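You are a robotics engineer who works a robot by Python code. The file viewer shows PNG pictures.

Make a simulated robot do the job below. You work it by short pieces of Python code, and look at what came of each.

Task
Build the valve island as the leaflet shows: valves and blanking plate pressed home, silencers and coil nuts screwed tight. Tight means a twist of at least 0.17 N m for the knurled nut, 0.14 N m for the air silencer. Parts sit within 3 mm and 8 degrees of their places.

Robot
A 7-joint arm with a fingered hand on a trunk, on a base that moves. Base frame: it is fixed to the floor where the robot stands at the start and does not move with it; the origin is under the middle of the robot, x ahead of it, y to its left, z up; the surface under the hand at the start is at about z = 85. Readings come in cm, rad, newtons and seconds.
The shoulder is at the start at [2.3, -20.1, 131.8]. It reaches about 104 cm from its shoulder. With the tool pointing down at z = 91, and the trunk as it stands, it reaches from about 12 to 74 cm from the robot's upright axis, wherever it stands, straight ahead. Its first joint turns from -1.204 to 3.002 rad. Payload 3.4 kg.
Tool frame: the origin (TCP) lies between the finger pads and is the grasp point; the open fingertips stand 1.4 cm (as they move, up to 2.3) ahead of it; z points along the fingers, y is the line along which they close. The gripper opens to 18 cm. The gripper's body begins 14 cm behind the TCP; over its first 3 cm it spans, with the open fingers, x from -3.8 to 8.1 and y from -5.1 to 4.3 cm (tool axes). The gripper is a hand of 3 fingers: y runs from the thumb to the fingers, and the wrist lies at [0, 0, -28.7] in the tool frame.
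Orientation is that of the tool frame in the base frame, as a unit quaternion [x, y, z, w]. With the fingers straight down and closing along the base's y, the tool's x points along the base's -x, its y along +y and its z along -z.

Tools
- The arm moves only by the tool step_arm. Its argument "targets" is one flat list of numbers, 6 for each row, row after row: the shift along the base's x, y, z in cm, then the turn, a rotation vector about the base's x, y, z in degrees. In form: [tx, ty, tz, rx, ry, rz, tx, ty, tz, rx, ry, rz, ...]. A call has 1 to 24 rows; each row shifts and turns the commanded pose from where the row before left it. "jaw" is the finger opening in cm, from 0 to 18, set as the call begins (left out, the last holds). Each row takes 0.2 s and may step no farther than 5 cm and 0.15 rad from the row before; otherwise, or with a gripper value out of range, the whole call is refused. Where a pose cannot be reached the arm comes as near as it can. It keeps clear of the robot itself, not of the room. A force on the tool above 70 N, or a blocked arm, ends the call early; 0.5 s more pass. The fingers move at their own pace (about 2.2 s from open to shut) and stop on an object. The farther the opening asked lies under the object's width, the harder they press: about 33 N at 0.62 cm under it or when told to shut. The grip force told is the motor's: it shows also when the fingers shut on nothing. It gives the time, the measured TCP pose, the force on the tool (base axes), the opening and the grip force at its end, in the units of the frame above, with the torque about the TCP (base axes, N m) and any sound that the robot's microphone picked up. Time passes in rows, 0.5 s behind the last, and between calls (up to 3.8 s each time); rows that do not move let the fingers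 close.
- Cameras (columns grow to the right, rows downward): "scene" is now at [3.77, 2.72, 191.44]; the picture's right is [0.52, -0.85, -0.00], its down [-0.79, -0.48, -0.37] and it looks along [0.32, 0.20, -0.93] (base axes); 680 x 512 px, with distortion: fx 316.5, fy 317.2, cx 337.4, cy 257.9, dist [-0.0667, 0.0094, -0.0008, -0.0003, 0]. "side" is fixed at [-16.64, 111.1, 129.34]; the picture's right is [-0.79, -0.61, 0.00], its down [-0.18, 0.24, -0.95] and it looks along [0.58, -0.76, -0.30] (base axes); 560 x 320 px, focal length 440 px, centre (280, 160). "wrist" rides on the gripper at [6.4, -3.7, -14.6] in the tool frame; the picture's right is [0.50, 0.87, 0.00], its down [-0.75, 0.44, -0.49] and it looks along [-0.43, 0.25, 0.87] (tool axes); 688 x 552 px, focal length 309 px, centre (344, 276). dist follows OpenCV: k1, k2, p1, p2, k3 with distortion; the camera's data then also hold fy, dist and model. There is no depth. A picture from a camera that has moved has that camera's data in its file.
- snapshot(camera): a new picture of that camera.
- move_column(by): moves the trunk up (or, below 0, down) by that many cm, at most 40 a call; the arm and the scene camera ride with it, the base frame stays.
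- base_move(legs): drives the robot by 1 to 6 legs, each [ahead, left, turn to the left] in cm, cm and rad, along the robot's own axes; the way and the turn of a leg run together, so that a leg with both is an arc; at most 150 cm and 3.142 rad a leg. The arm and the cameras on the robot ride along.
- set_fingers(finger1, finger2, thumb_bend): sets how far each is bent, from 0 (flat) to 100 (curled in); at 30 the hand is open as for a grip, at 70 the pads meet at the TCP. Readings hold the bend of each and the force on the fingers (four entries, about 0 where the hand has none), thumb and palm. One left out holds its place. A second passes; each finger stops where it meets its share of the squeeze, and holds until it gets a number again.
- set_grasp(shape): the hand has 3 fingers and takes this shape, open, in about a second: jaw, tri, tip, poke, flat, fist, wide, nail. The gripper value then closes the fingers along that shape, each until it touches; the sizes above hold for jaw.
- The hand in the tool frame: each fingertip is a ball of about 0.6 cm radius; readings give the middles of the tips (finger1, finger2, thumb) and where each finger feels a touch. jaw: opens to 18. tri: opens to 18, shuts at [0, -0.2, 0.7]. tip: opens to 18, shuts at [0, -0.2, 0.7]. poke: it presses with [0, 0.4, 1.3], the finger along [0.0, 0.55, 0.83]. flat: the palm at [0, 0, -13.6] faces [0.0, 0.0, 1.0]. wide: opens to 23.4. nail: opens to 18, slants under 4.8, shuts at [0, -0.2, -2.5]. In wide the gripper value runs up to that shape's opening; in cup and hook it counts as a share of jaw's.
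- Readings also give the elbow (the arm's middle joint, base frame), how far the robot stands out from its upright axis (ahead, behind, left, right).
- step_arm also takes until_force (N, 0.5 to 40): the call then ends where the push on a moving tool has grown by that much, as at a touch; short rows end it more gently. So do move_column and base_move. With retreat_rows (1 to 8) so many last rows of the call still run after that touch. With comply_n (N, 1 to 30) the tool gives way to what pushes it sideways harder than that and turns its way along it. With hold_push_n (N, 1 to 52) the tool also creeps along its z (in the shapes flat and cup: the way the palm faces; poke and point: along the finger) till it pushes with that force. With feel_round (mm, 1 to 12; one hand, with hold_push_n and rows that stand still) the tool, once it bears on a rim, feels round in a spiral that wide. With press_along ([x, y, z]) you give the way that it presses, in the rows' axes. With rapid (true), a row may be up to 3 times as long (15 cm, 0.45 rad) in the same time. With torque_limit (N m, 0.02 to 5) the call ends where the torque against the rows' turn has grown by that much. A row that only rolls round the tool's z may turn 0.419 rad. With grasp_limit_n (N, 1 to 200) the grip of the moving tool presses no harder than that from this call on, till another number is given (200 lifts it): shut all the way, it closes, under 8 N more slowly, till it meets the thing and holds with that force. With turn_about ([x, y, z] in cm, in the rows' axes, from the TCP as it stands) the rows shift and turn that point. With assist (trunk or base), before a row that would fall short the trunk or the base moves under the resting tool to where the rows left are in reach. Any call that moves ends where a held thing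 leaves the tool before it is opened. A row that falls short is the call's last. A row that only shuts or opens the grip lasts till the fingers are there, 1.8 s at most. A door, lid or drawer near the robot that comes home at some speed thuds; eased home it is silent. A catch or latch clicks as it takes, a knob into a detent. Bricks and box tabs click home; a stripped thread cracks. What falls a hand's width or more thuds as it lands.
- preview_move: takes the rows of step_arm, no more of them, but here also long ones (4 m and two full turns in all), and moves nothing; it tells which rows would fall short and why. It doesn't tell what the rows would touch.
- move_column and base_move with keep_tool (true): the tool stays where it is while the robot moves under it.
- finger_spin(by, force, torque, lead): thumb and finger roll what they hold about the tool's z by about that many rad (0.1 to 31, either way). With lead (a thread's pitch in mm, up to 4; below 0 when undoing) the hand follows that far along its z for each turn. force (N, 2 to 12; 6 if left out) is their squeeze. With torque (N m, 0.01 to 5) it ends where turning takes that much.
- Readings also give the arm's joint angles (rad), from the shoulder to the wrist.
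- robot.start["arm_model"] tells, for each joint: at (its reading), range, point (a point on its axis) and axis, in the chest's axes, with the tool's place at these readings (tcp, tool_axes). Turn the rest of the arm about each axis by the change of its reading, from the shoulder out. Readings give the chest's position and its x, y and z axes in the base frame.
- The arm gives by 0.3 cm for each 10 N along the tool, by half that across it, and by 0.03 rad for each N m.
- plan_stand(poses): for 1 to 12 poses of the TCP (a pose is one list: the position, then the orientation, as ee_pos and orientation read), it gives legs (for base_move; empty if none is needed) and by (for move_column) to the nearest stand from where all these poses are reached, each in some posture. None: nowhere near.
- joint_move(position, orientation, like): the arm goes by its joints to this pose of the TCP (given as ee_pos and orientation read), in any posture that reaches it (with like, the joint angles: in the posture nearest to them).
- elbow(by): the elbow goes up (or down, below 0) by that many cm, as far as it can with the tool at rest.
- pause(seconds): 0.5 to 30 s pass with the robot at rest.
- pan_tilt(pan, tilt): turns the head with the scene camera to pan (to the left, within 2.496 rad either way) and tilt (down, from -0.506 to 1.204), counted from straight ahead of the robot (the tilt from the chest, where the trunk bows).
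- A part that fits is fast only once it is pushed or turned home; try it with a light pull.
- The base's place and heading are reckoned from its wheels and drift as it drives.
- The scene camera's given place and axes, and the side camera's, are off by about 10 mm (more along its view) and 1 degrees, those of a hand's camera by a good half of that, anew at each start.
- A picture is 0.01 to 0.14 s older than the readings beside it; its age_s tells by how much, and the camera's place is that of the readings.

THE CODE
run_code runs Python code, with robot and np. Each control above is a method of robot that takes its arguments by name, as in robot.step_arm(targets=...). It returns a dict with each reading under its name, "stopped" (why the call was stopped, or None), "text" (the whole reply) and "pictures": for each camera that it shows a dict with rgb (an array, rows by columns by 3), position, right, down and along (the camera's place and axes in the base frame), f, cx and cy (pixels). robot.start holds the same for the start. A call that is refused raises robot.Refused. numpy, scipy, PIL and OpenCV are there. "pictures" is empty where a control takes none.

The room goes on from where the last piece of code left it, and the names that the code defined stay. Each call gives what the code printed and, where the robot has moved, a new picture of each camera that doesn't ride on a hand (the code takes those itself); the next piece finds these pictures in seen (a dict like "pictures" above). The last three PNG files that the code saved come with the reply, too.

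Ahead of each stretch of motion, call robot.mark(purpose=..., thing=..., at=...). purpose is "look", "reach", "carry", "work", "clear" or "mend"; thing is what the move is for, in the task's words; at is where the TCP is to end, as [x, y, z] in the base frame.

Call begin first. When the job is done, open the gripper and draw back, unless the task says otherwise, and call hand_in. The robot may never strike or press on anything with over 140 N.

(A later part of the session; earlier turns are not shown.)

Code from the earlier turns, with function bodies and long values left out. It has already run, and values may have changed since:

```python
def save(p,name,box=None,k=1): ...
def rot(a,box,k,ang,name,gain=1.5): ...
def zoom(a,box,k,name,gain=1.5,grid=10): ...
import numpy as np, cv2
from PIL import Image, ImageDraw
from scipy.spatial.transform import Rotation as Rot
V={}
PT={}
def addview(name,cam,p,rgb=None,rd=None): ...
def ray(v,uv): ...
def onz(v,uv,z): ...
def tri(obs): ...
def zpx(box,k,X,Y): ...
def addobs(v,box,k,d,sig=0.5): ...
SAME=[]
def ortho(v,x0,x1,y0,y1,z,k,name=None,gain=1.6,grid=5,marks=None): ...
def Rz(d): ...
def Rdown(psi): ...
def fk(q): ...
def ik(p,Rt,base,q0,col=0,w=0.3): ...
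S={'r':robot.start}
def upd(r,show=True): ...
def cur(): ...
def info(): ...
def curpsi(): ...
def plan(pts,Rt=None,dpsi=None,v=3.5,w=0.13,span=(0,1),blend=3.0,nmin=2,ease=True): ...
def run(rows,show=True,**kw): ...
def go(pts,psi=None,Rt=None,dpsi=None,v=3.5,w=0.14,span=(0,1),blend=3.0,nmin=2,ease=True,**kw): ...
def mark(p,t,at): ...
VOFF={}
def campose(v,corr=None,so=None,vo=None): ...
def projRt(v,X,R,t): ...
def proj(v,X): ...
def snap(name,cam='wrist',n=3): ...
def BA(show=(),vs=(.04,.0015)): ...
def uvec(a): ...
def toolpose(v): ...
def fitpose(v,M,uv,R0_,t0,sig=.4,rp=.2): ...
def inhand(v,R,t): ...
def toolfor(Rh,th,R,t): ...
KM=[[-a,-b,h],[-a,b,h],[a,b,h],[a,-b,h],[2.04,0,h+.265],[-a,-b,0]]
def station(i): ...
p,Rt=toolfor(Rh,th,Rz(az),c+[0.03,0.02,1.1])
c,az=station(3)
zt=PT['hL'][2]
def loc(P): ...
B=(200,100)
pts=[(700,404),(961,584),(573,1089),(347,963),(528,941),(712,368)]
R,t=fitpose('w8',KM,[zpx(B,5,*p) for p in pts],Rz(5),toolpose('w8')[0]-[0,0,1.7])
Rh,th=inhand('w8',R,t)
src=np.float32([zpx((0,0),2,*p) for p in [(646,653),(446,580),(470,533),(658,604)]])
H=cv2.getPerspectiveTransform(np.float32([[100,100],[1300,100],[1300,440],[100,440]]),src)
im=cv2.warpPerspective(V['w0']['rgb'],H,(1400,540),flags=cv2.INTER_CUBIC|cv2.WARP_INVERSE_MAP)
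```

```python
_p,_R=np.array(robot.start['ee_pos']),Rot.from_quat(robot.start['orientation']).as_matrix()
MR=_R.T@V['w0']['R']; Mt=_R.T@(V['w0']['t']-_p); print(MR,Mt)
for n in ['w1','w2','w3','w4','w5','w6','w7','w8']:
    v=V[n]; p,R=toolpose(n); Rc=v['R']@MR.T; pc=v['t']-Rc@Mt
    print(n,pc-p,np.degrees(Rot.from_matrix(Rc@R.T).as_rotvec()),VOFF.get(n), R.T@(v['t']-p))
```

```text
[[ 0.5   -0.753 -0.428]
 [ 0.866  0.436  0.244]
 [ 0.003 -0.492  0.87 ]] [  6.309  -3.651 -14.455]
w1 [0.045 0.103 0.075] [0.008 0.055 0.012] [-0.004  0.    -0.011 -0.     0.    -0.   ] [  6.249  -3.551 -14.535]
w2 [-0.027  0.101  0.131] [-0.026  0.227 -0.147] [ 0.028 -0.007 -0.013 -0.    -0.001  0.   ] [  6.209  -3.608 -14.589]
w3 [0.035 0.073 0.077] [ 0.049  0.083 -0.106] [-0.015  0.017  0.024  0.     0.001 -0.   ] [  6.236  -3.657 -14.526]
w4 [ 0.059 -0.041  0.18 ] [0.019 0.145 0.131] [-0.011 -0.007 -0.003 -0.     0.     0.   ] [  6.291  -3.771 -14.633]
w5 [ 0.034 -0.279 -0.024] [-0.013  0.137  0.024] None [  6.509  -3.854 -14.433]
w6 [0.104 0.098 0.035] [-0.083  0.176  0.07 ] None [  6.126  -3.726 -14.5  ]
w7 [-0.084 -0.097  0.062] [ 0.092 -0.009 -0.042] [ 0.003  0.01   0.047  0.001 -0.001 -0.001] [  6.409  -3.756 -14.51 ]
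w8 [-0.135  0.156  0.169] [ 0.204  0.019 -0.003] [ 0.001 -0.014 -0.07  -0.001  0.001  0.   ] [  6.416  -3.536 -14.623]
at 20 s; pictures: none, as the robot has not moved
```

```python
def station(i):
    d=(PT['s1f']+PT['s1b']-PT['s4f']-PT['s4b']); az=np.degrees(np.arctan2(d[1],d[0]))-90
    m=np.mean([PT['s%d%s'%(j,k)] for j in (1,2,3,4) for k in 'fb'],0)
    c=m+Rz(az)@np.array([0.6,(2.5-i)*5.0,0]); c[2]=PT['hL'][2]
    return c,az
Mt=np.array([6.33,-3.68,-14.55])
def toolpose(v):
    v=V[v] if isinstance(v,str) else v
    R=v['R']@MR.T; p=v['t']-R@Mt
    o=VOFF.get(v['name'])
    if o is not None:
        Q=Rot.from_rotvec(o[3:]).as_matrix(); p=v['t']+o[:3]+Q@(p-v['t']); R=Q@R
    return p,R
d=Rz(az)@np.array([0.61,-0.12,0])
run([[d[0],d[1],0,0,0,0],[0]*6])
r=run([[0,0,-0.15,0,0,0]]*10,until_force=6); print(r['text'])
snap('w9'); zoom(V['w9'],(200,100,470,340),5,'b.png',2.2)
```

```text
t 20.7 pos [43.07, 8.54, 91.05] psi 7.41 z [ 0.058 -0.036 -0.998] F [0.5, -0.9, 0.5] M [-0.01, 0.03, 0.01] gap 3.48 gf 20.2 stopped None
t 23.1 pos [43.01, 8.65, 89.96] psi 7.19 z [ 0.06  -0.038 -0.997] F [-1.3, 0.7, 1.1] M [-0.02, 0.0, -0.03] gap 3.48 gf 20.2 stopped stopped in row 10: the force on the tool changed by as much as was asked; the commanded pose now lies on the row's line, as far along as the tool got
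time: 23.1
ee_pos: [43.01, 8.65, 89.96]
orientation: [-0.062, 0.997, -0.021, 0.029]
wrist_force: [-1.3, 0.7, 1.1]
moment: [-0.02, 0.0, -0.03]
finger_gap: 3.48
grasp_force: 20.2
shape: jaw
bend: [70.0, 69.0, 59.0]
finger forces: [14.4, 12.7, 0.0, 0.0, 25.7, 0.0]
fingertips: [[0.42, 0.57, 0.42], [-0.8, 0.64, 0.49], [0.01, -3.05, 0.58]]
touch: [[0.41, 0.38, 0.5], [-0.8, 0.26, 0.51], [-0.03, -2.69, 0.6]]
joint angles: [1.054, 1.134, -1.477, 2.44, 1.065, -1.517, -0.382]
elbow: [22.89, -21.5, 122.6]
joints allow a turn about the tool's z of: [3.491, -2.618]
trunk travel left (down, up): [-42.6, 11.7]
robot x, y, heading: [4.15, 32.08, 0.002]
stands out: [44.5, 26.2, 24.6, 61.0]
chest position: [4.32, 31.71, 131.78]
chest axes: [[0.9999, -0.0007, -0.0101], [0.0007, 1.0, 0.0044], [0.0101, -0.0044, 0.9999]]
head pan, tilt: [0.548, 1.187]
heard: snap
stopped in row 10: the force on the tool changed by as much as was asked; the commanded pose now lies on the row's line, as far along as the tool got
at 23 s; pictures: scene, side, b.png
```

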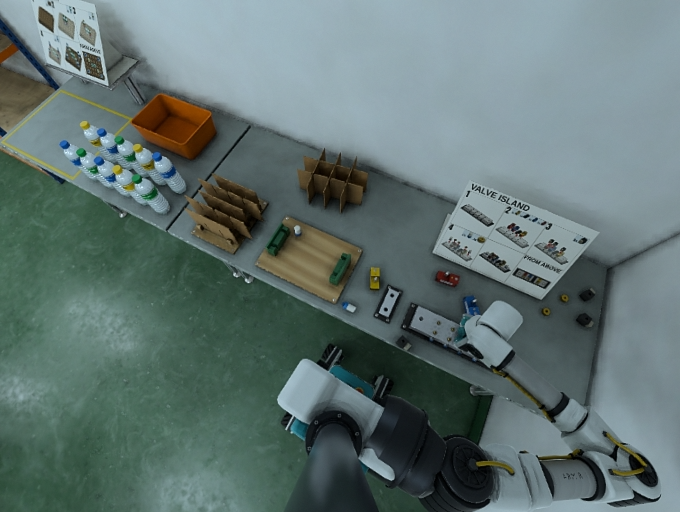

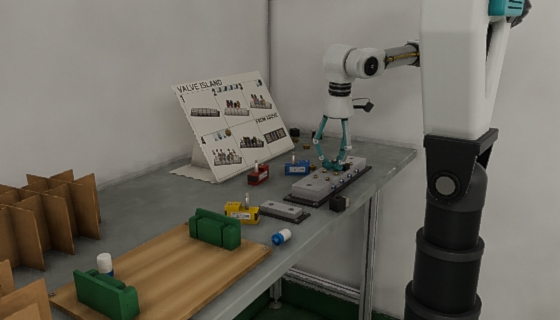

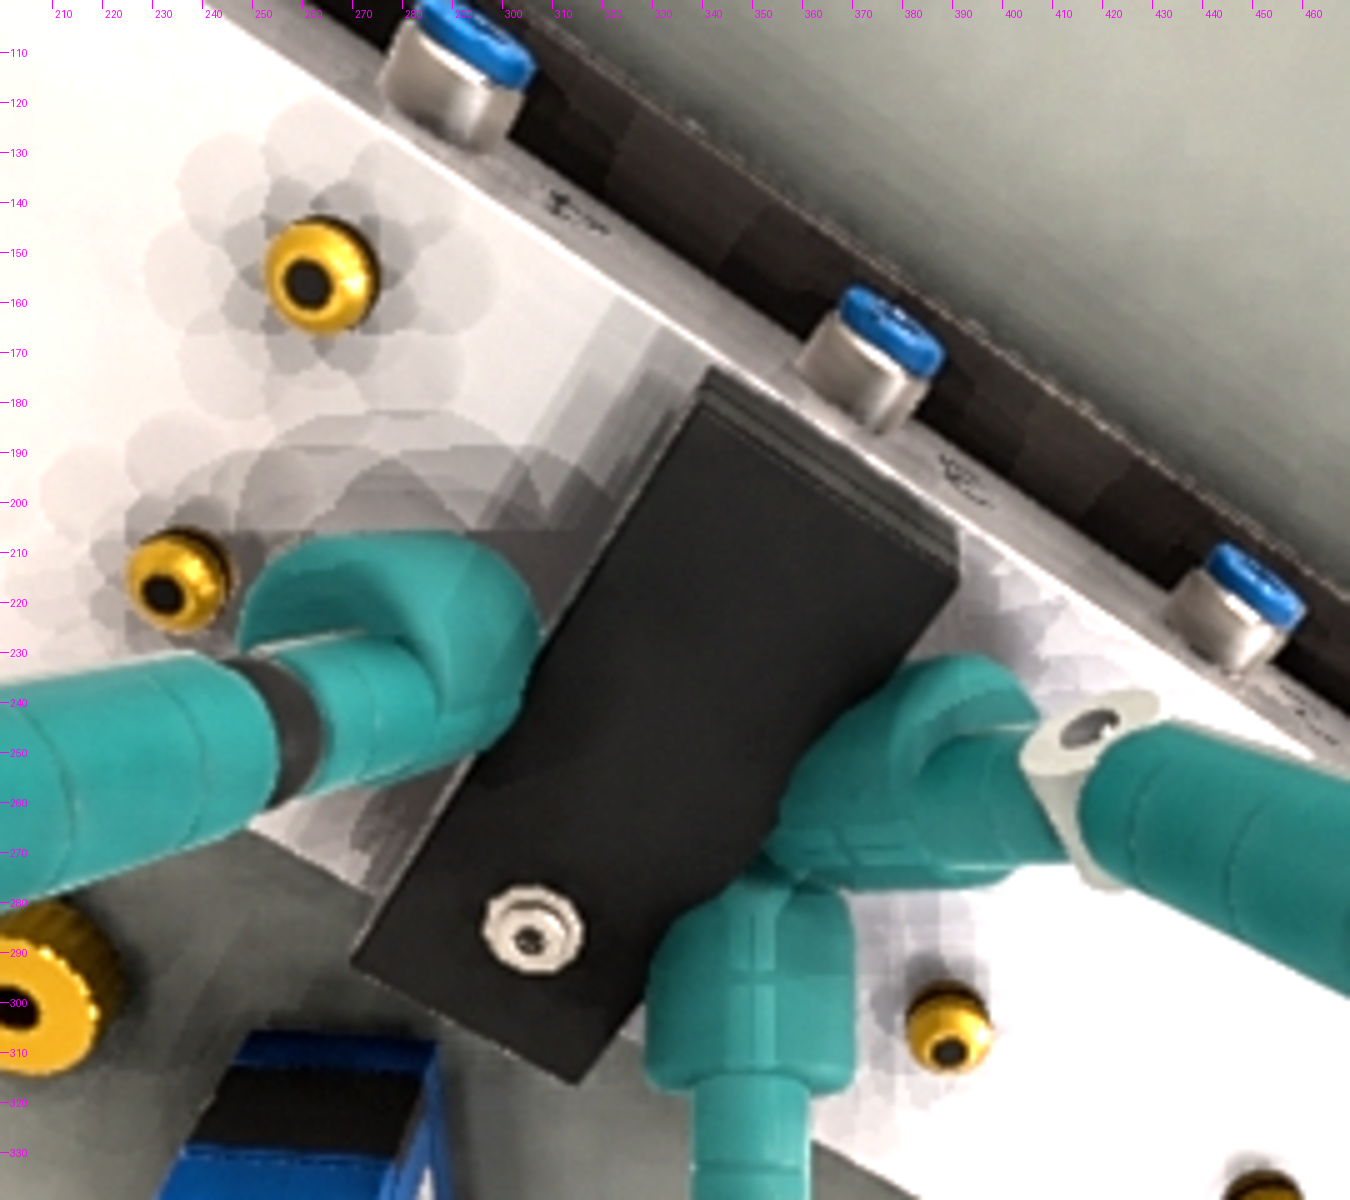

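```python
mark('work','blanking plate',[43.0,8.6,89.8])
r=run([[0,0,-0.15,0,0,0]]*5,until_force=12); print(r['text'][-300:])
snap('w10'); zoom(V['w10'],(200,100,470,340),5,'b.png',2.2)
addobs('w9',(200,100),5,dict(s4f=(309,284),s4b=(162,595),s2b=(949,1052)),.3)
BA([],vs=(.08,.002))
c,az=station(3)
B=(200,100); pts=[(700,403),(962,583),(578,1086),(351,962),(531,940),(712,367)]
R,t=fitpose('w9',KM,[zpx(B,5,*p) for p in pts],Rz(5),toolpose('w9')[0]-[0,0,1.7]); print(loc(t),az)
```

```text
t 24.9 pos [43.02, 8.65, 89.92] psi 7.31 z [ 0.065 -0.04  -0.997] F [-1.5, 0.0, 2.1] M [-0.04, 0.0, 0.02] gap 3.5 gf 20.4 stopped stopped in row 5: the force on the tool changed by as much as was asked; the commanded pose now lies on the row's line, as far along as the tool got
t position: [4.3, 31.71, 131.78]
chest axes: [[1.0, -0.0007, -0.0099], [0.0007, 1.0, 0.0044], [0.0099, -0.0044, 0.9999]]
head pan, tilt: [0.548, 1.187]
stopped in row 5: the force on the tool changed by as much as was asked; the commanded pose now lies on the row's line, as far along as the tool got
wrist [-0.021 -0.276  0.365  0.008 -0.004 -0.005] sd [0.156 0.168 0.168 0.003 0.003 0.003] stands {0: array([-0.154,  0.256,  0.001])} cost 31.7
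res [-0.3  0.3  0.3 -0.5 -0.3 -0.2  0.2  0.2 -0.3  0.1  0.3  0.1] sd [0.03 0.02 0.05] [0.7 0.5 0.2]
world t [43.123  7.441 88.587] ypr [5.05  1.121 0.627]
[-0.067  0.005  0.194] 4.892704295014298
at 25 s; pictures: scene, side, b.png
```

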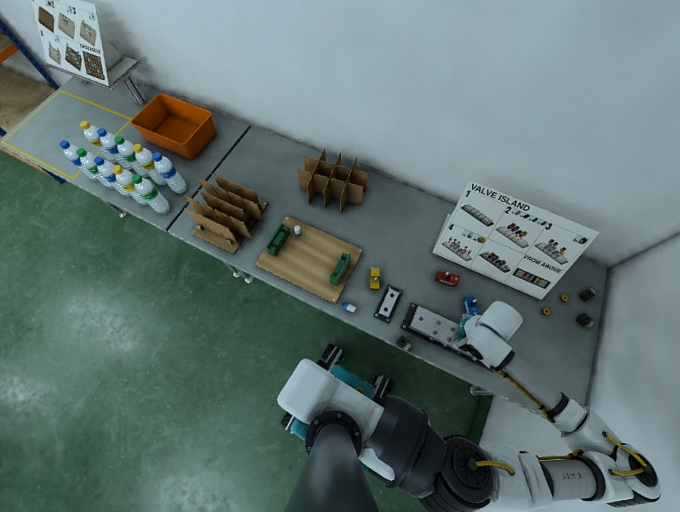

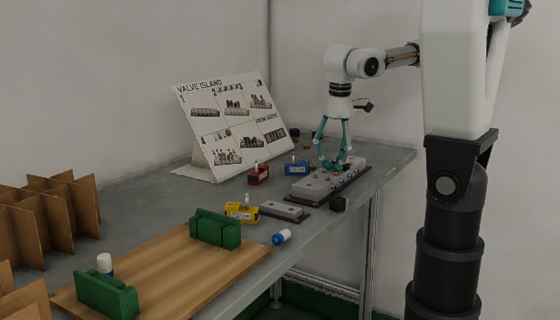

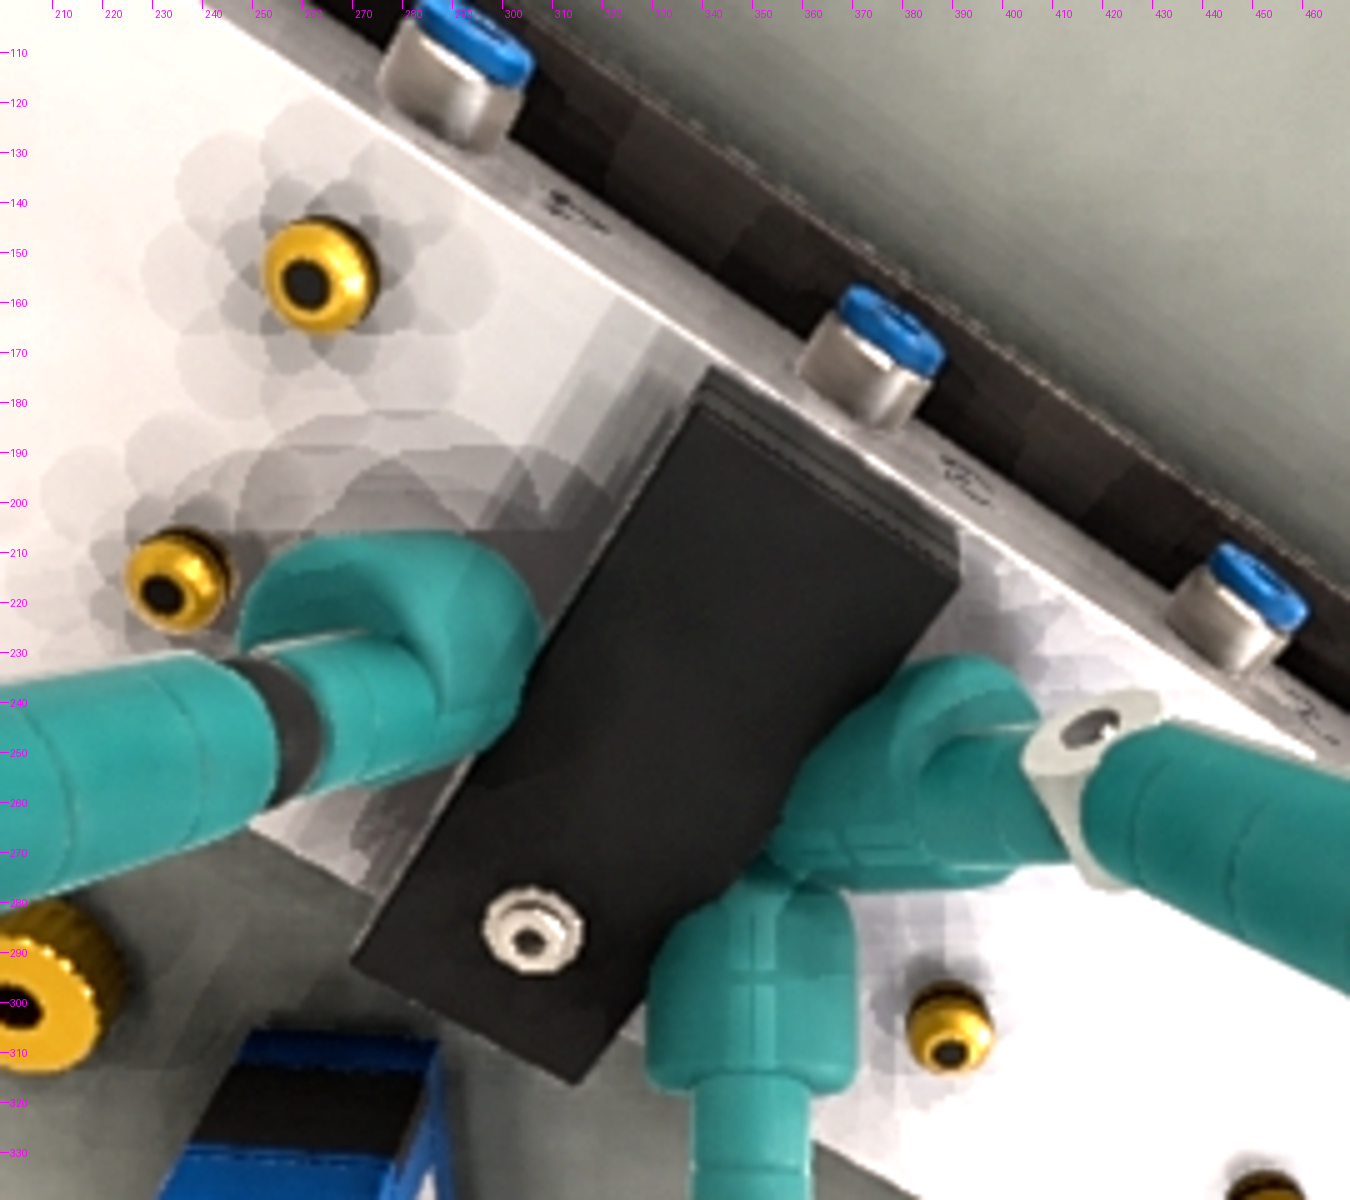

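```python
# valve model from the red valve seen from straight above
B=(240,75)
zs=PT['rscrew'][2]; azr=np.degrees(np.arctan2(*(PT['rscrew']-PT['rstem'])[1::-1])); st=PT['rstem']
for n,p,z in [('back1',(237,222),88.72),('back2',(167,625),88.72),('step1',(662,368),88.72),('step2',(578,772),88.72),('front1',(1162,550),87.75),('front2',(1050,925),87.75)]:
    print(n,Rz(-azr)@(onz('w1',zpx(B,12,*p),z)-st))
for n in ['rscrew','rled']: print(n,Rz(-azr)@(PT[n]-st))
print(tri([('w0',zpx((390,150),8,1162,1122)),('w1',zpx(B,12,1162,550))]),tri([('w0',zpx((390,150),8,977,1080)),('w1',zpx(B,12,662,368))]))
def valve(k):
    d=PT[k+'screw']-PT[k+'stem']; az=np.degrees(np.arctan2(d[1],d[0])); c=PT[k+'stem']+1.2*uvec(az); c[2]=84.92; return c,az
yc,yaz=valve('y'); print(yc,yaz)
tp=yc+1.0*uvec(yaz+90)
p,_=cur()
mark('clear','blanking plate',p+[0,0,4])
run([[0]*6]*2,jaw=6)
mark('reach','yellow valve',[tp[0],tp[1],87.9])
r=go([p+[0,0,7],[tp[0]-1,tp[1]-5,98],[tp[0],tp[1],95]],psi=yaz,span=(.15,1),blend=5,jaw=7); info()
snap('w11'); save(V['w11'],'a.png',k=2)
```

```text
back1 [ 4.896 -1.485 -2.893]
back2 [ 4.871  1.477 -2.893]
step1 [ 1.539 -1.594 -2.893]
step2 [ 1.458  1.458 -2.893]
front1 [-2.564 -1.613 -3.863]
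front2 [-2.559  1.447 -3.863]
rscrew [ 3.885 -0.    -2.59 ]
rled [ 2.371 -0.003 -2.776]
[58.192 24.526 87.695] [58.962 20.511 88.727]
[46.59  43.293 84.92 ] 28.92650391111245
t 26.7 pos [43.3, 8.61, 90.25] psi 7.30 z [ 0.062 -0.036 -0.997] F [1.8, -0.5, 6.0] M [0.07, 0.2, -0.01] gap 6.13 gf 0.0 stopped None
t 30.1 pos [45.95, 44.15, 94.84] psi 29.07 z [-0.007 -0.004 -1.   ] F [0.6, -0.3, 0.8] M [0.0, -0.02, 0.04] gap 6.97 gf 0.2 stopped None
q [1.244, 0.188, -1.492, 1.974, 1.276, -1.714, -0.326] elbow [42.42, 7.76, 119.79] base [4.16, 32.08, 0.002] out [46.8, 26.2, 24.7, 30.8] trunk [-42.6, 11.7]
tips [[3.63, 2.08, 0.68], [-3.55, 2.16, 0.75], [-0.01, -4.14, 0.67]] ff [0.1, 0.1, 0.1, 0.1, 0.0, 0.0] bend [54.0, 55.0, 55.0]
at 30 s; pictures: scene, side, a.png
```

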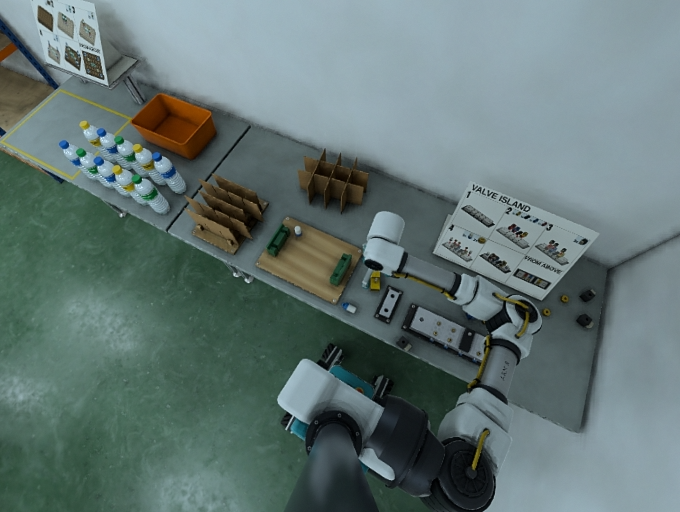

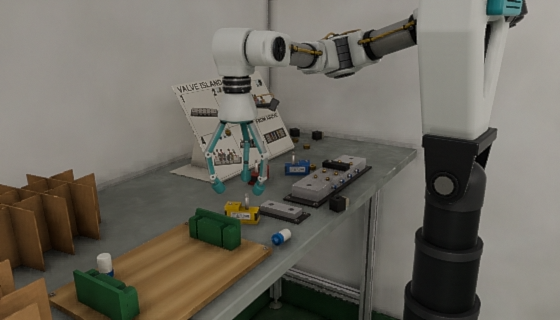

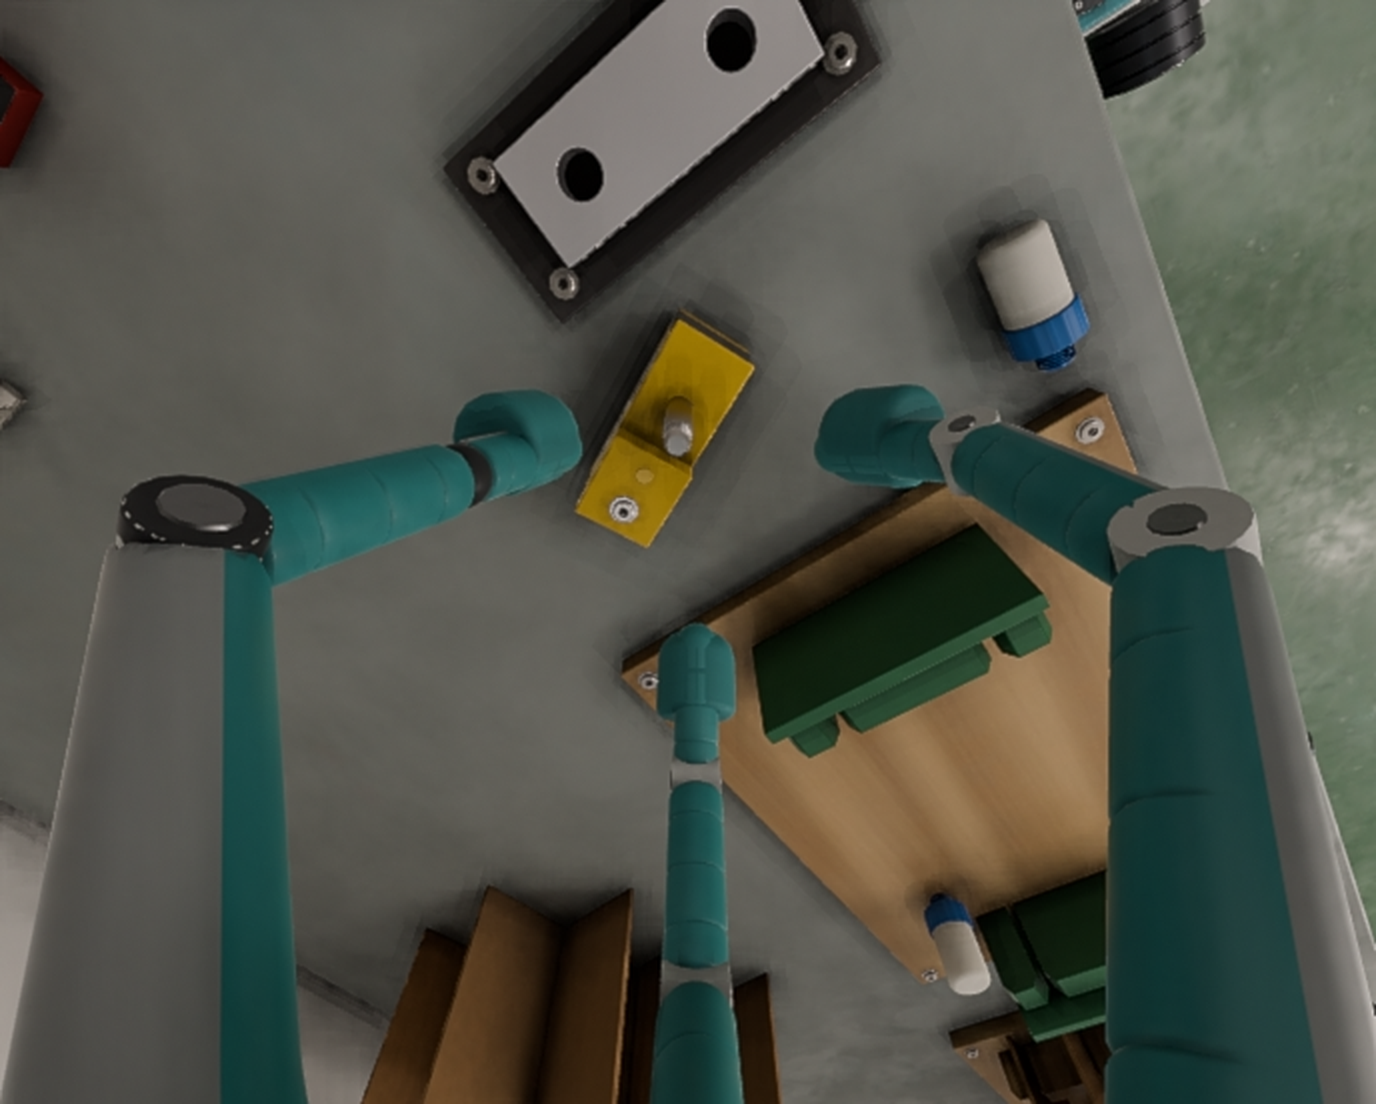

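```python
zoom(V['w11'],(275,145,395,285),8,'a.png',2)
zoom(V['w11'],(215,0,450,170),6,'b.png',1.8)
zoom(V['w11'],(470,95,580,235),8,'c.png',1.8)
```

```text
at 30 s; pictures: a.png, b.png, c.png
```

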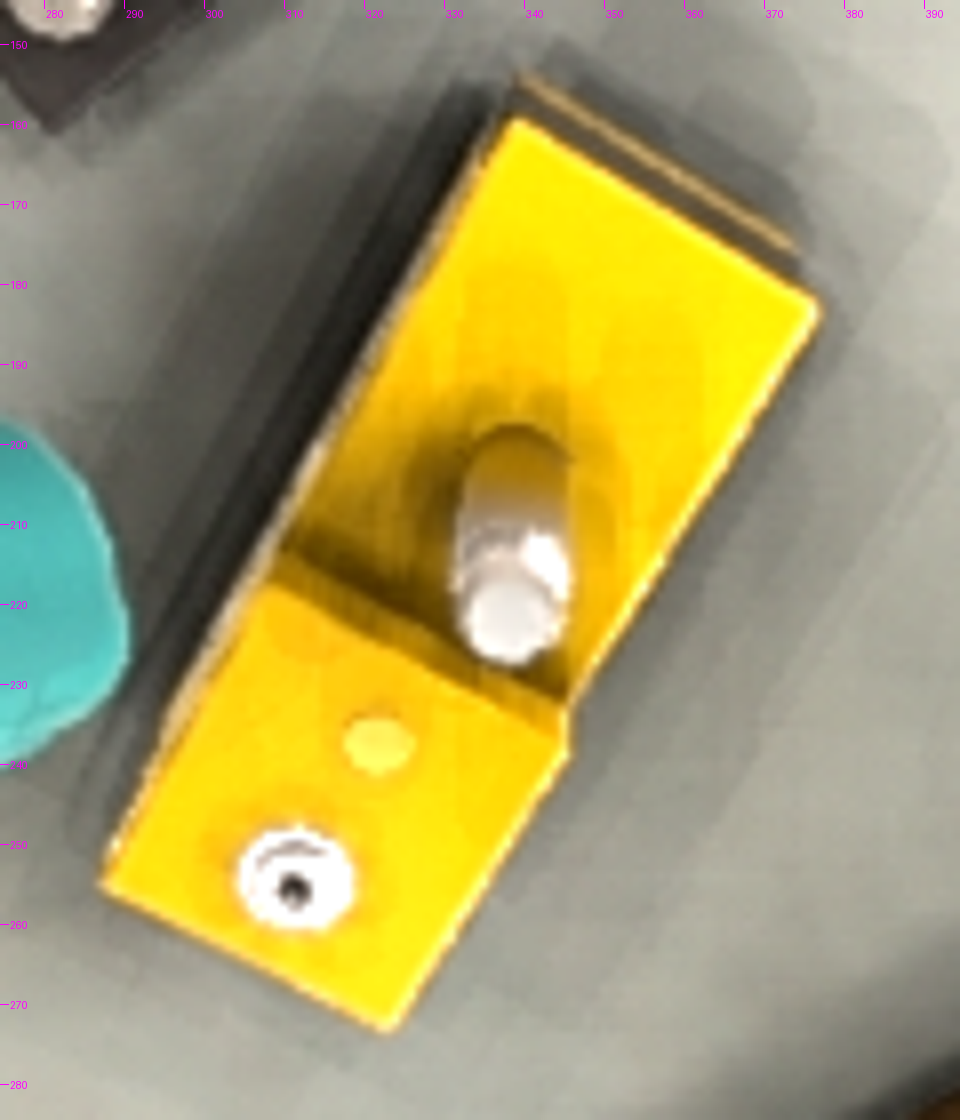

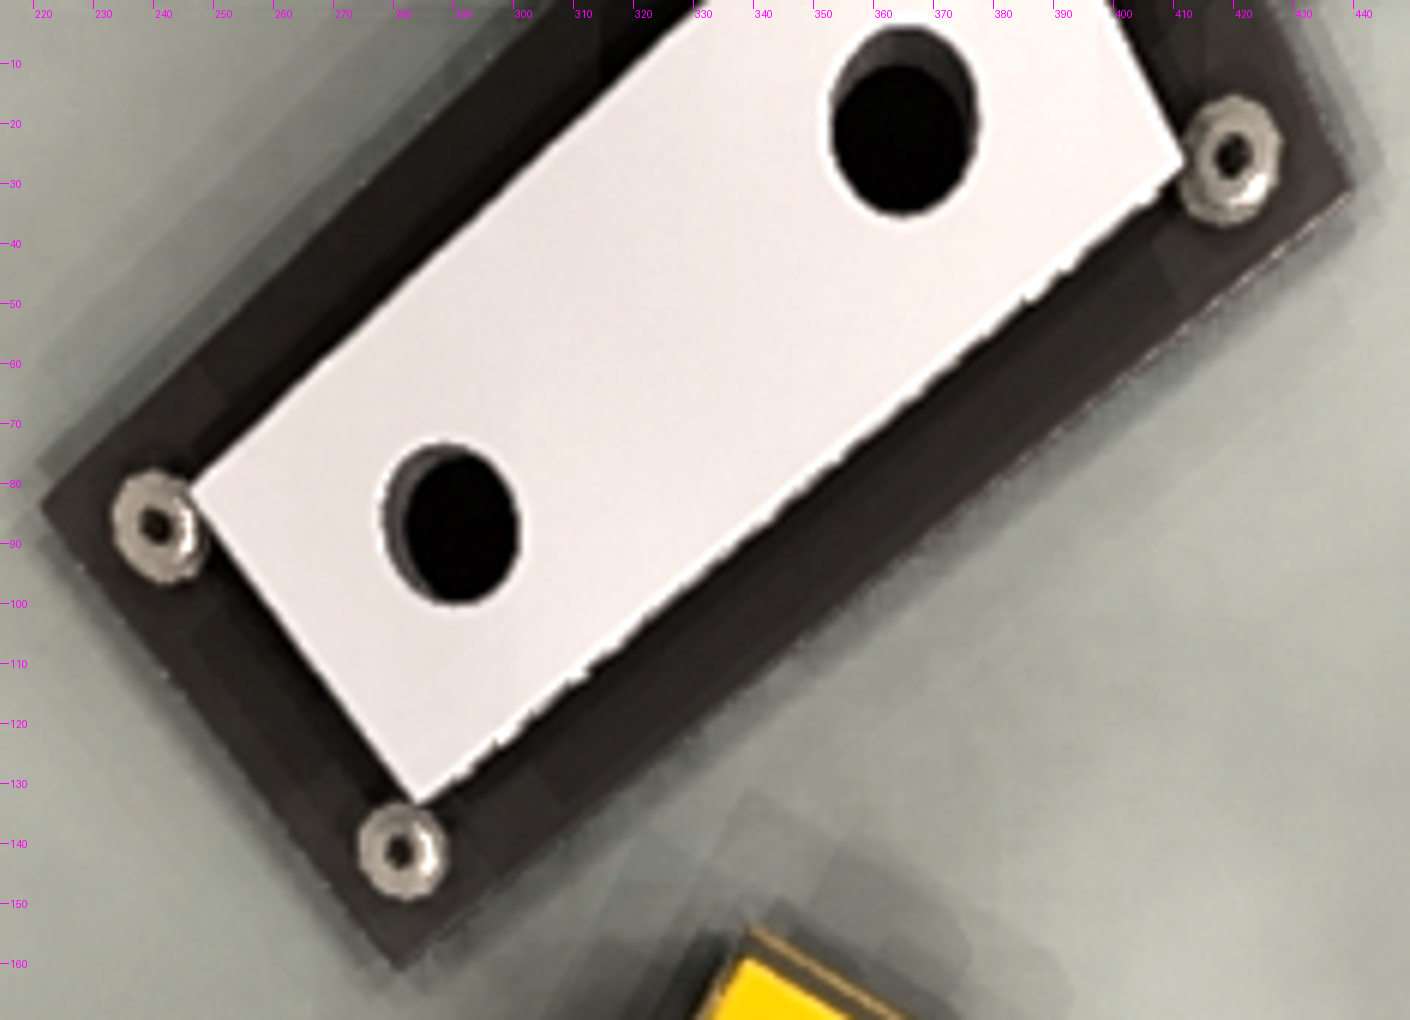

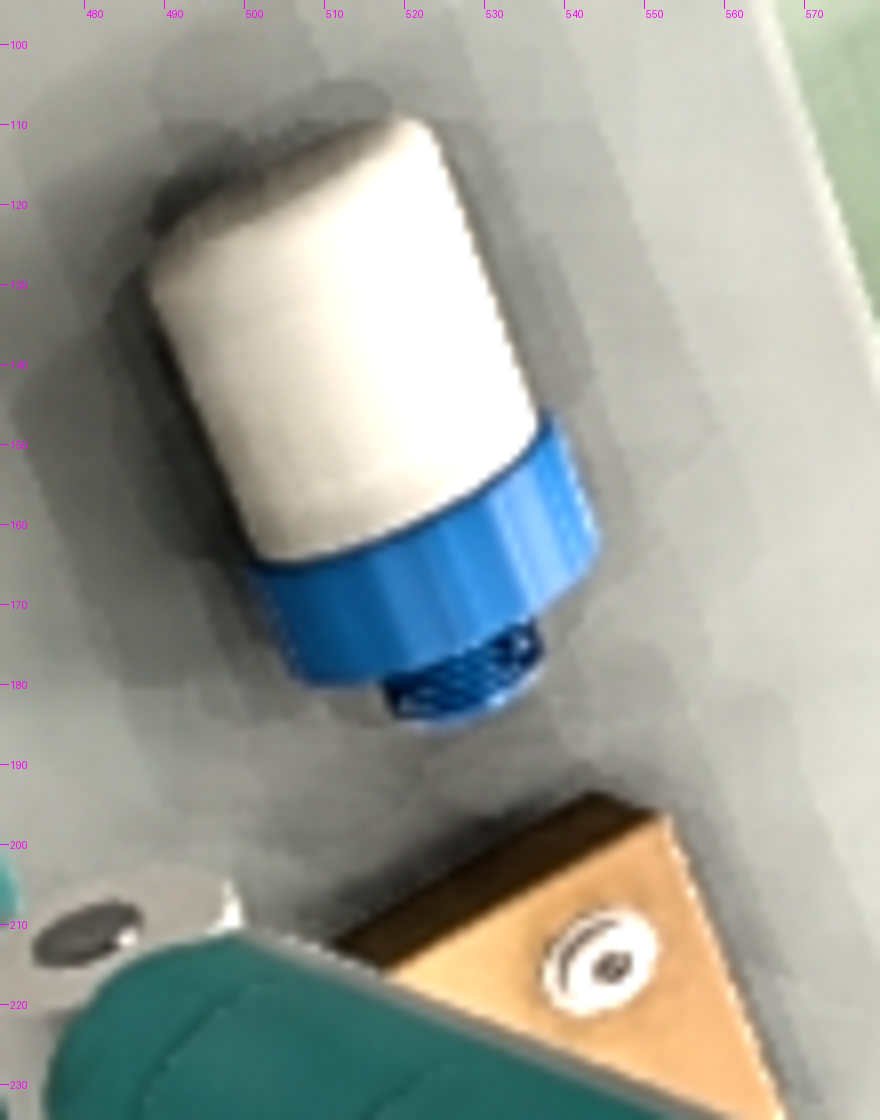

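```python
addobs('w11',(275,145),8,dict(yscrew=(294,890),yled=(379,745),ystem=(508,621),yf1=(515,114),yf2=(824,310),yb2=(392,1037),yb1=(97,884)),.3)
addobs('w1',(395,0),6,dict(yf1=(984,413),yf2=(1183,418)),.4)
addobs('w2',(490,0),7,dict(yb1=(268,415),yb2=(356,813),yf2=(1295,275)),.5)
addobs('w11',(215,0),6,dict(hofar=(451,523),honear=(905,120),hs1=(156,527),hs2=(400,851),hs4=(1233,155)),.3)
addobs('w11',(470,95),8,dict(bds3=(611,968)),.3); addobs('d0',(40,190),5,dict(bds3=(1128,291)),.7)
addobs('w11',(0,0),2,dict(bds=(649,682),bds2=(930,975),silA=(968,984)),.7)
BA(['yscrew','yled','ystem','yf1','yf2','yb1','yb2','hofar','honear','silA','bds'],vs=(.08,.002))
yc,yaz=valve('y'); print(yc,yaz)
for n in ['yscrew','yled','ystem','yf1','yf2','yb1','yb2']: print(n,Rz(-yaz)@(PT[n]-yc))
print(toolpose('w11')[0])
```

```text
wrist [-0.061 -0.276  0.355  0.008 -0.003 -0.005] sd [0.129 0.145 0.162 0.003 0.002 0.002] stands {0: array([-0.148,  0.261,  0.   ])} cost 36.3
yscrew [48.992 44.605 89.045] [0.11 0.12 0.16] [('s0', 0.2), ('d0', 0.1), ('w2', 0.1), ('w3', 0.3), ('w11', 0.0)]
yled [47.669 43.879 88.84 ] [0.11 0.12 0.16] [('w1', 0.1), ('w2', 0.1), ('w11', 0.2)]
ystem [45.571 42.705 91.653] [0.1  0.12 0.16] [('s0', 0.4), ('d0', 0.5), ('w1', 0.1), ('w11', 0.1)]
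yf1 [44.075 40.189 87.619] [0.1  0.11 0.17] [('w11', 0.1), ('w1', 0.2)]
yf2 [42.635 42.825 87.739] [0.1  0.11 0.16] [('w11', 0.1), ('w1', 0.2), ('w2', 0.1)]
yb1 [50.573 43.766 88.766] [0.11 0.12 0.16] [('w11', 0.3), ('w2', 0.5)]
yb2 [49.125 46.392 88.803] [0.11 0.12 0.16] [('w11', 0.1), ('w2', 0.2)]
hofar [44.619 35.158 86.615] [0.11 0.12 0.16] [('s0', 0.2), ('d0', 0.2), ('w1', 0.2), ('w11', 0.2)]
honear [39.033 34.679 86.613] [0.1  0.11 0.16] [('s0', 0.3), ('d0', 0.5), ('w7', 0.1), ('w11', 0.1)]
silA [47.833 76.679 90.875] [0.15 0.18 0.18] [('s0', 0.1), ('d0', 0.1), ('w2', 0.8), ('w11', 0.3)]
bds [53.794 53.607 86.2  ] [0.12 0.14 0.17] [('w3', 0.0), ('d2', 0.3), ('w4', 0.0), ('w11', 0.3)]
[46.62  43.288 84.92 ] 29.044793989226246
yscrew [ 2.713 -0.     4.125]
yled [1.204 0.007 3.92 ]
ystem [-1.2   -0.     6.733]
yf1 [-3.729 -1.474  2.699]
yf2 [-3.709  1.53   2.819]
yb1 [ 3.688 -1.502  3.846]
yb2 [3.697 1.497 3.883]
[45.852 44.166 94.781]
at 30 s; pictures: none, as the robot has not moved
```

```python
lib8=r'''
VM=dict(screw=[2.71,0,4.125],led=[1.2,0,3.92],stem=[-1.2,0,6.73],f1=[-3.71,-1.5,2.78],f2=[-3.71,1.5,2.78],b1=[3.7,-1.5,3.87],b2=[3.7,1.5,3.87])
def sync(v):
    p,R=toolpose(v); r=dict(S['r']); r['ee_pos']=(0.5*(p+np.array(r['ee_pos']))).round(3).tolist(); S['r']=r
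def colat(v,X):
    u=proj(v,X).round().astype(int); return V[v]['rgb'][u[1]-1:u[1]+2,u[0]-1:u[0]+2].reshape(-1,3).mean(0)
def iscol(c,k):
    r,g,b=c
    return dict(y=r>1.8*b and g>1.5*b and g>.6*r, r=r>1.8*g and r>1.8*b, b=b>1.6*r)[k]
def overlay(v,pts,box,k,name,gain=2):
    zoom(V[v],box,k,name,gain); im=Image.open(name); d=ImageDraw.Draw(im)
    for X in pts:
        u=(proj(v,X)-box[:2]+.5)*k; d.ellipse([u[0]-3,u[1]-3,u[0]+3,u[1]+3],outline=(0,255,0))
    im.save(name)
'''
exec(lib8)
sync('w11')
tp=yc+1.0*uvec(yaz+90)
go([[tp[0],tp[1],87.6]],psi=yaz,v=2.2,jaw=6.8)
snap('w12')
cs=[colat('w12',yc+Rz(yaz)@np.array(q)) for q in [[-3.2,-1,2.8],[-3.2,1,2.8],[3.2,-1,3.87],[3.2,1,3.87]]]; print(cs)
if all(iscol(c,'y') for c in cs):
    run([[0]*6]*6,jaw=0,grasp_limit_n=20); info()
    if S['r']['grasp_force']>15:
        mark('carry','yellow valve',[43.6,3.6,91])
        p,_=cur(); go([p+[0,0,4]],v=1.6); info()
snap('w13'); zoom(V['w13'],(235,160,435,380),6,'b.png',1.8)
```

```text
t 32.0 pos [46.03, 44.2, 87.6] psi 29.07 z [ 0.002  0.001 -1.   ] F [-0.4, 0.3, 0.2] M [-0.02, -0.03, -0.01] gap 6.83 gf 0.0 stopped None
[array([134.556, 103.111,   1.111]), array([124.333,  94.444,   2.778]), array([136.333, 104.333,   3.556]), array([140.   , 107.333,   5.   ])]
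t 35.0 pos [46.04, 44.19, 87.55] psi 29.07 z [ 0.001  0.002 -1.   ] F [-0.1, 0.5, 0.0] M [0.03, 0.02, 0.03] gap 3.26 gf 20.5 stopped None
q [1.155, 0.192, -1.588, 1.904, 1.141, -1.613, -0.375] elbow [40.92, 7.9, 116.32] base [4.16, 32.08, 0.002] out [46.8, 26.2, 24.7, 30.4] trunk [-42.6, 11.7]
tips [[0.25, 0.71, 0.47], [-0.72, 0.73, 0.44], [-0.09, -3.08, 0.62]] ff [18.1, 14.8, 0.0, 0.1, 24.2, 0.0] bend [71.0, 70.0, 59.0]
t 36.6 pos [46.17, 44.15, 91.59] psi 29.07 z [ 0.001  0.002 -1.   ] F [0.1, 0.6, -0.7] M [0.02, -0.01, 0.02] gap 3.34 gf 19.8 stopped None
q [1.213, 0.195, -1.543, 1.95, 1.216, -1.66, -0.347] elbow [42.0, 7.52, 118.18] base [4.16, 32.08, 0.002] out [46.9, 26.2, 24.7, 30.8] trunk [-42.6, 11.7]
tips [[0.18, 0.49, 0.54], [-0.69, 0.39, 0.43], [0.06, -3.25, 0.56]] ff [17.7, 14.2, 0.0, 0.0, 26.0, 0.0] bend [71.0, 70.0, 58.0]
at 37 s; pictures: scene, side, b.png
```

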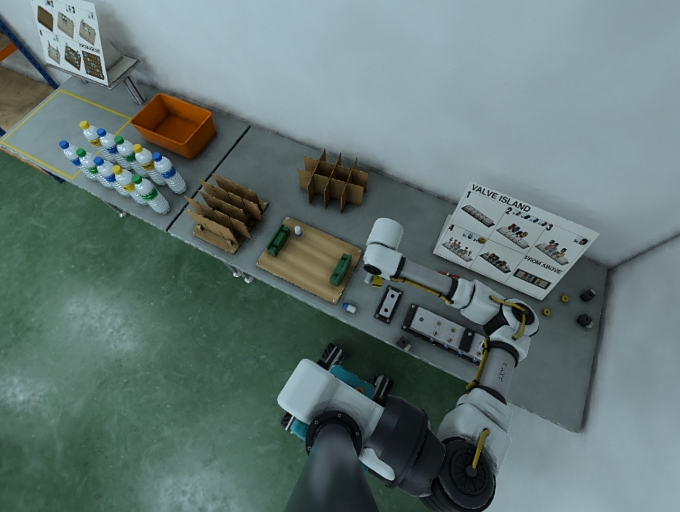

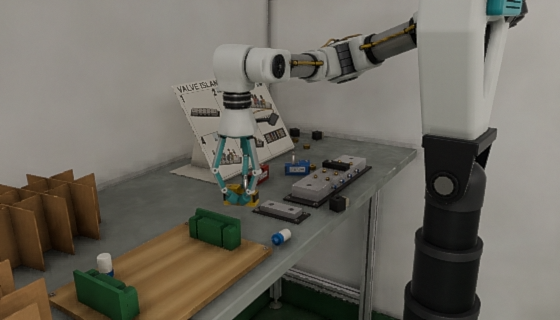

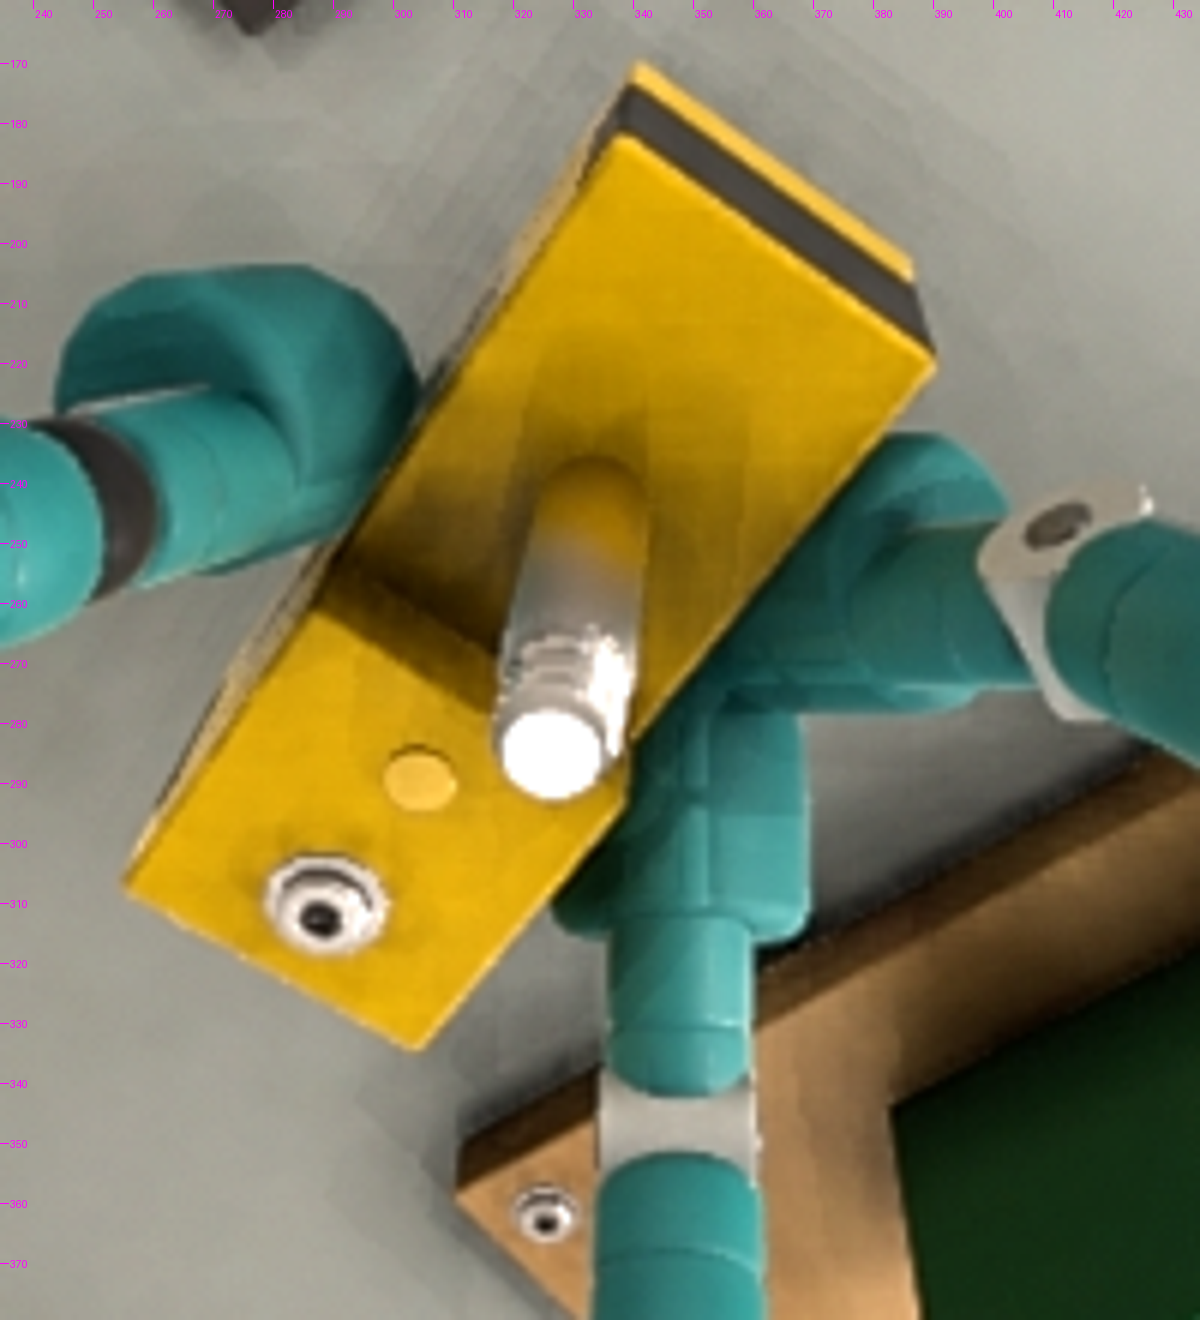

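```python
VM['g1']=[-3.71,-1.5,0]; VM['g2']=[-3.71,1.5,0]
def fitvalve(v,B,k,d,az0):
    R,t=fitpose(v,[VM[n] for n in d],[zpx(B,k,*d[n]) for n in d],Rz(az0),toolpose(v)[0]-[0,0,2.6]); return (R,t)+inhand(v,R,t)
ypts=dict(screw=(319,919),led=(420,780),stem=(551,753),f1=(621,130),f2=(940,366),b1=(119,887),b2=(421,1054),g1=(639,58),g2=(912,263))
R,t,Rh,th=fitvalve('w13',(235,160),6,ypts,29)
sync('w13')
c,az=station(4)
p,Rt=toolfor(Rh,th,Rz(az),c+[0,0,1.8]); print(p)
p0,_=cur()
rows=plan([[p0[0]-.5,p0[1]-3,97],[p[0],p[1]+1,97],p],Rt,None,blend=4)
print(len(rows),robot.preview_move(targets=[float(x) for x in rows.ravel()])['text'])
r=run(np.vstack([rows,np.zeros(6)])); info()
snap('w14'); save(V['w14'],'a.png',k=2); zoom(V['w14'],(235,160,435,380),6,'b.png',1.8)
```

```text
res [ 0.5 -0.4  0.  -0.1  0.   0.1 -0.2  0.3  0.1 -0.4 -0.3  0.2 -0.5  0.2  0.1  0.3  0.2 -0.3] sd [0.01 0.02 0.03] [0.2 0.2 0.1]
world t [46.926 43.065 88.99 ] ypr [24.249  1.44   1.878]
in hand t [-0.146 -1.329  2.516] ypr [-4.836  1.372  1.614]
[43.187  3.795 92.678]
15 every row is in reach
fingertips at the last pose, as now bent (base frame): [[42.9, 4.2, 92.1], [43.8, 4.3, 92.2], [43.7, 0.6, 92.1]]
t 40.2 pos [43.04, 3.68, 92.53] psi 9.78 z [ 0.026 -0.028 -0.999] F [1.4, 0.2, -1.5] M [0.01, 0.04, 0.04] gap 3.3 gf 20.0 stopped None
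q [1.073, 1.255, -1.396, 2.426, 1.197, -1.506, -0.567] elbow [19.43, -23.82, 125.35] base [4.15, 32.09, 0.002] out [44.6, 26.2, 24.6, 63.4] trunk [-42.6, 11.7]
tips [[0.18, 0.49, 0.54], [-0.74, 0.39, 0.52], [0.06, -3.25, 0.56]] ff [16.7, 14.3, 0.0, 0.1, 26.6, 0.0] bend [71.0, 70.0, 58.0]
at 40 s; pictures: scene, side, a.png, b.png
```

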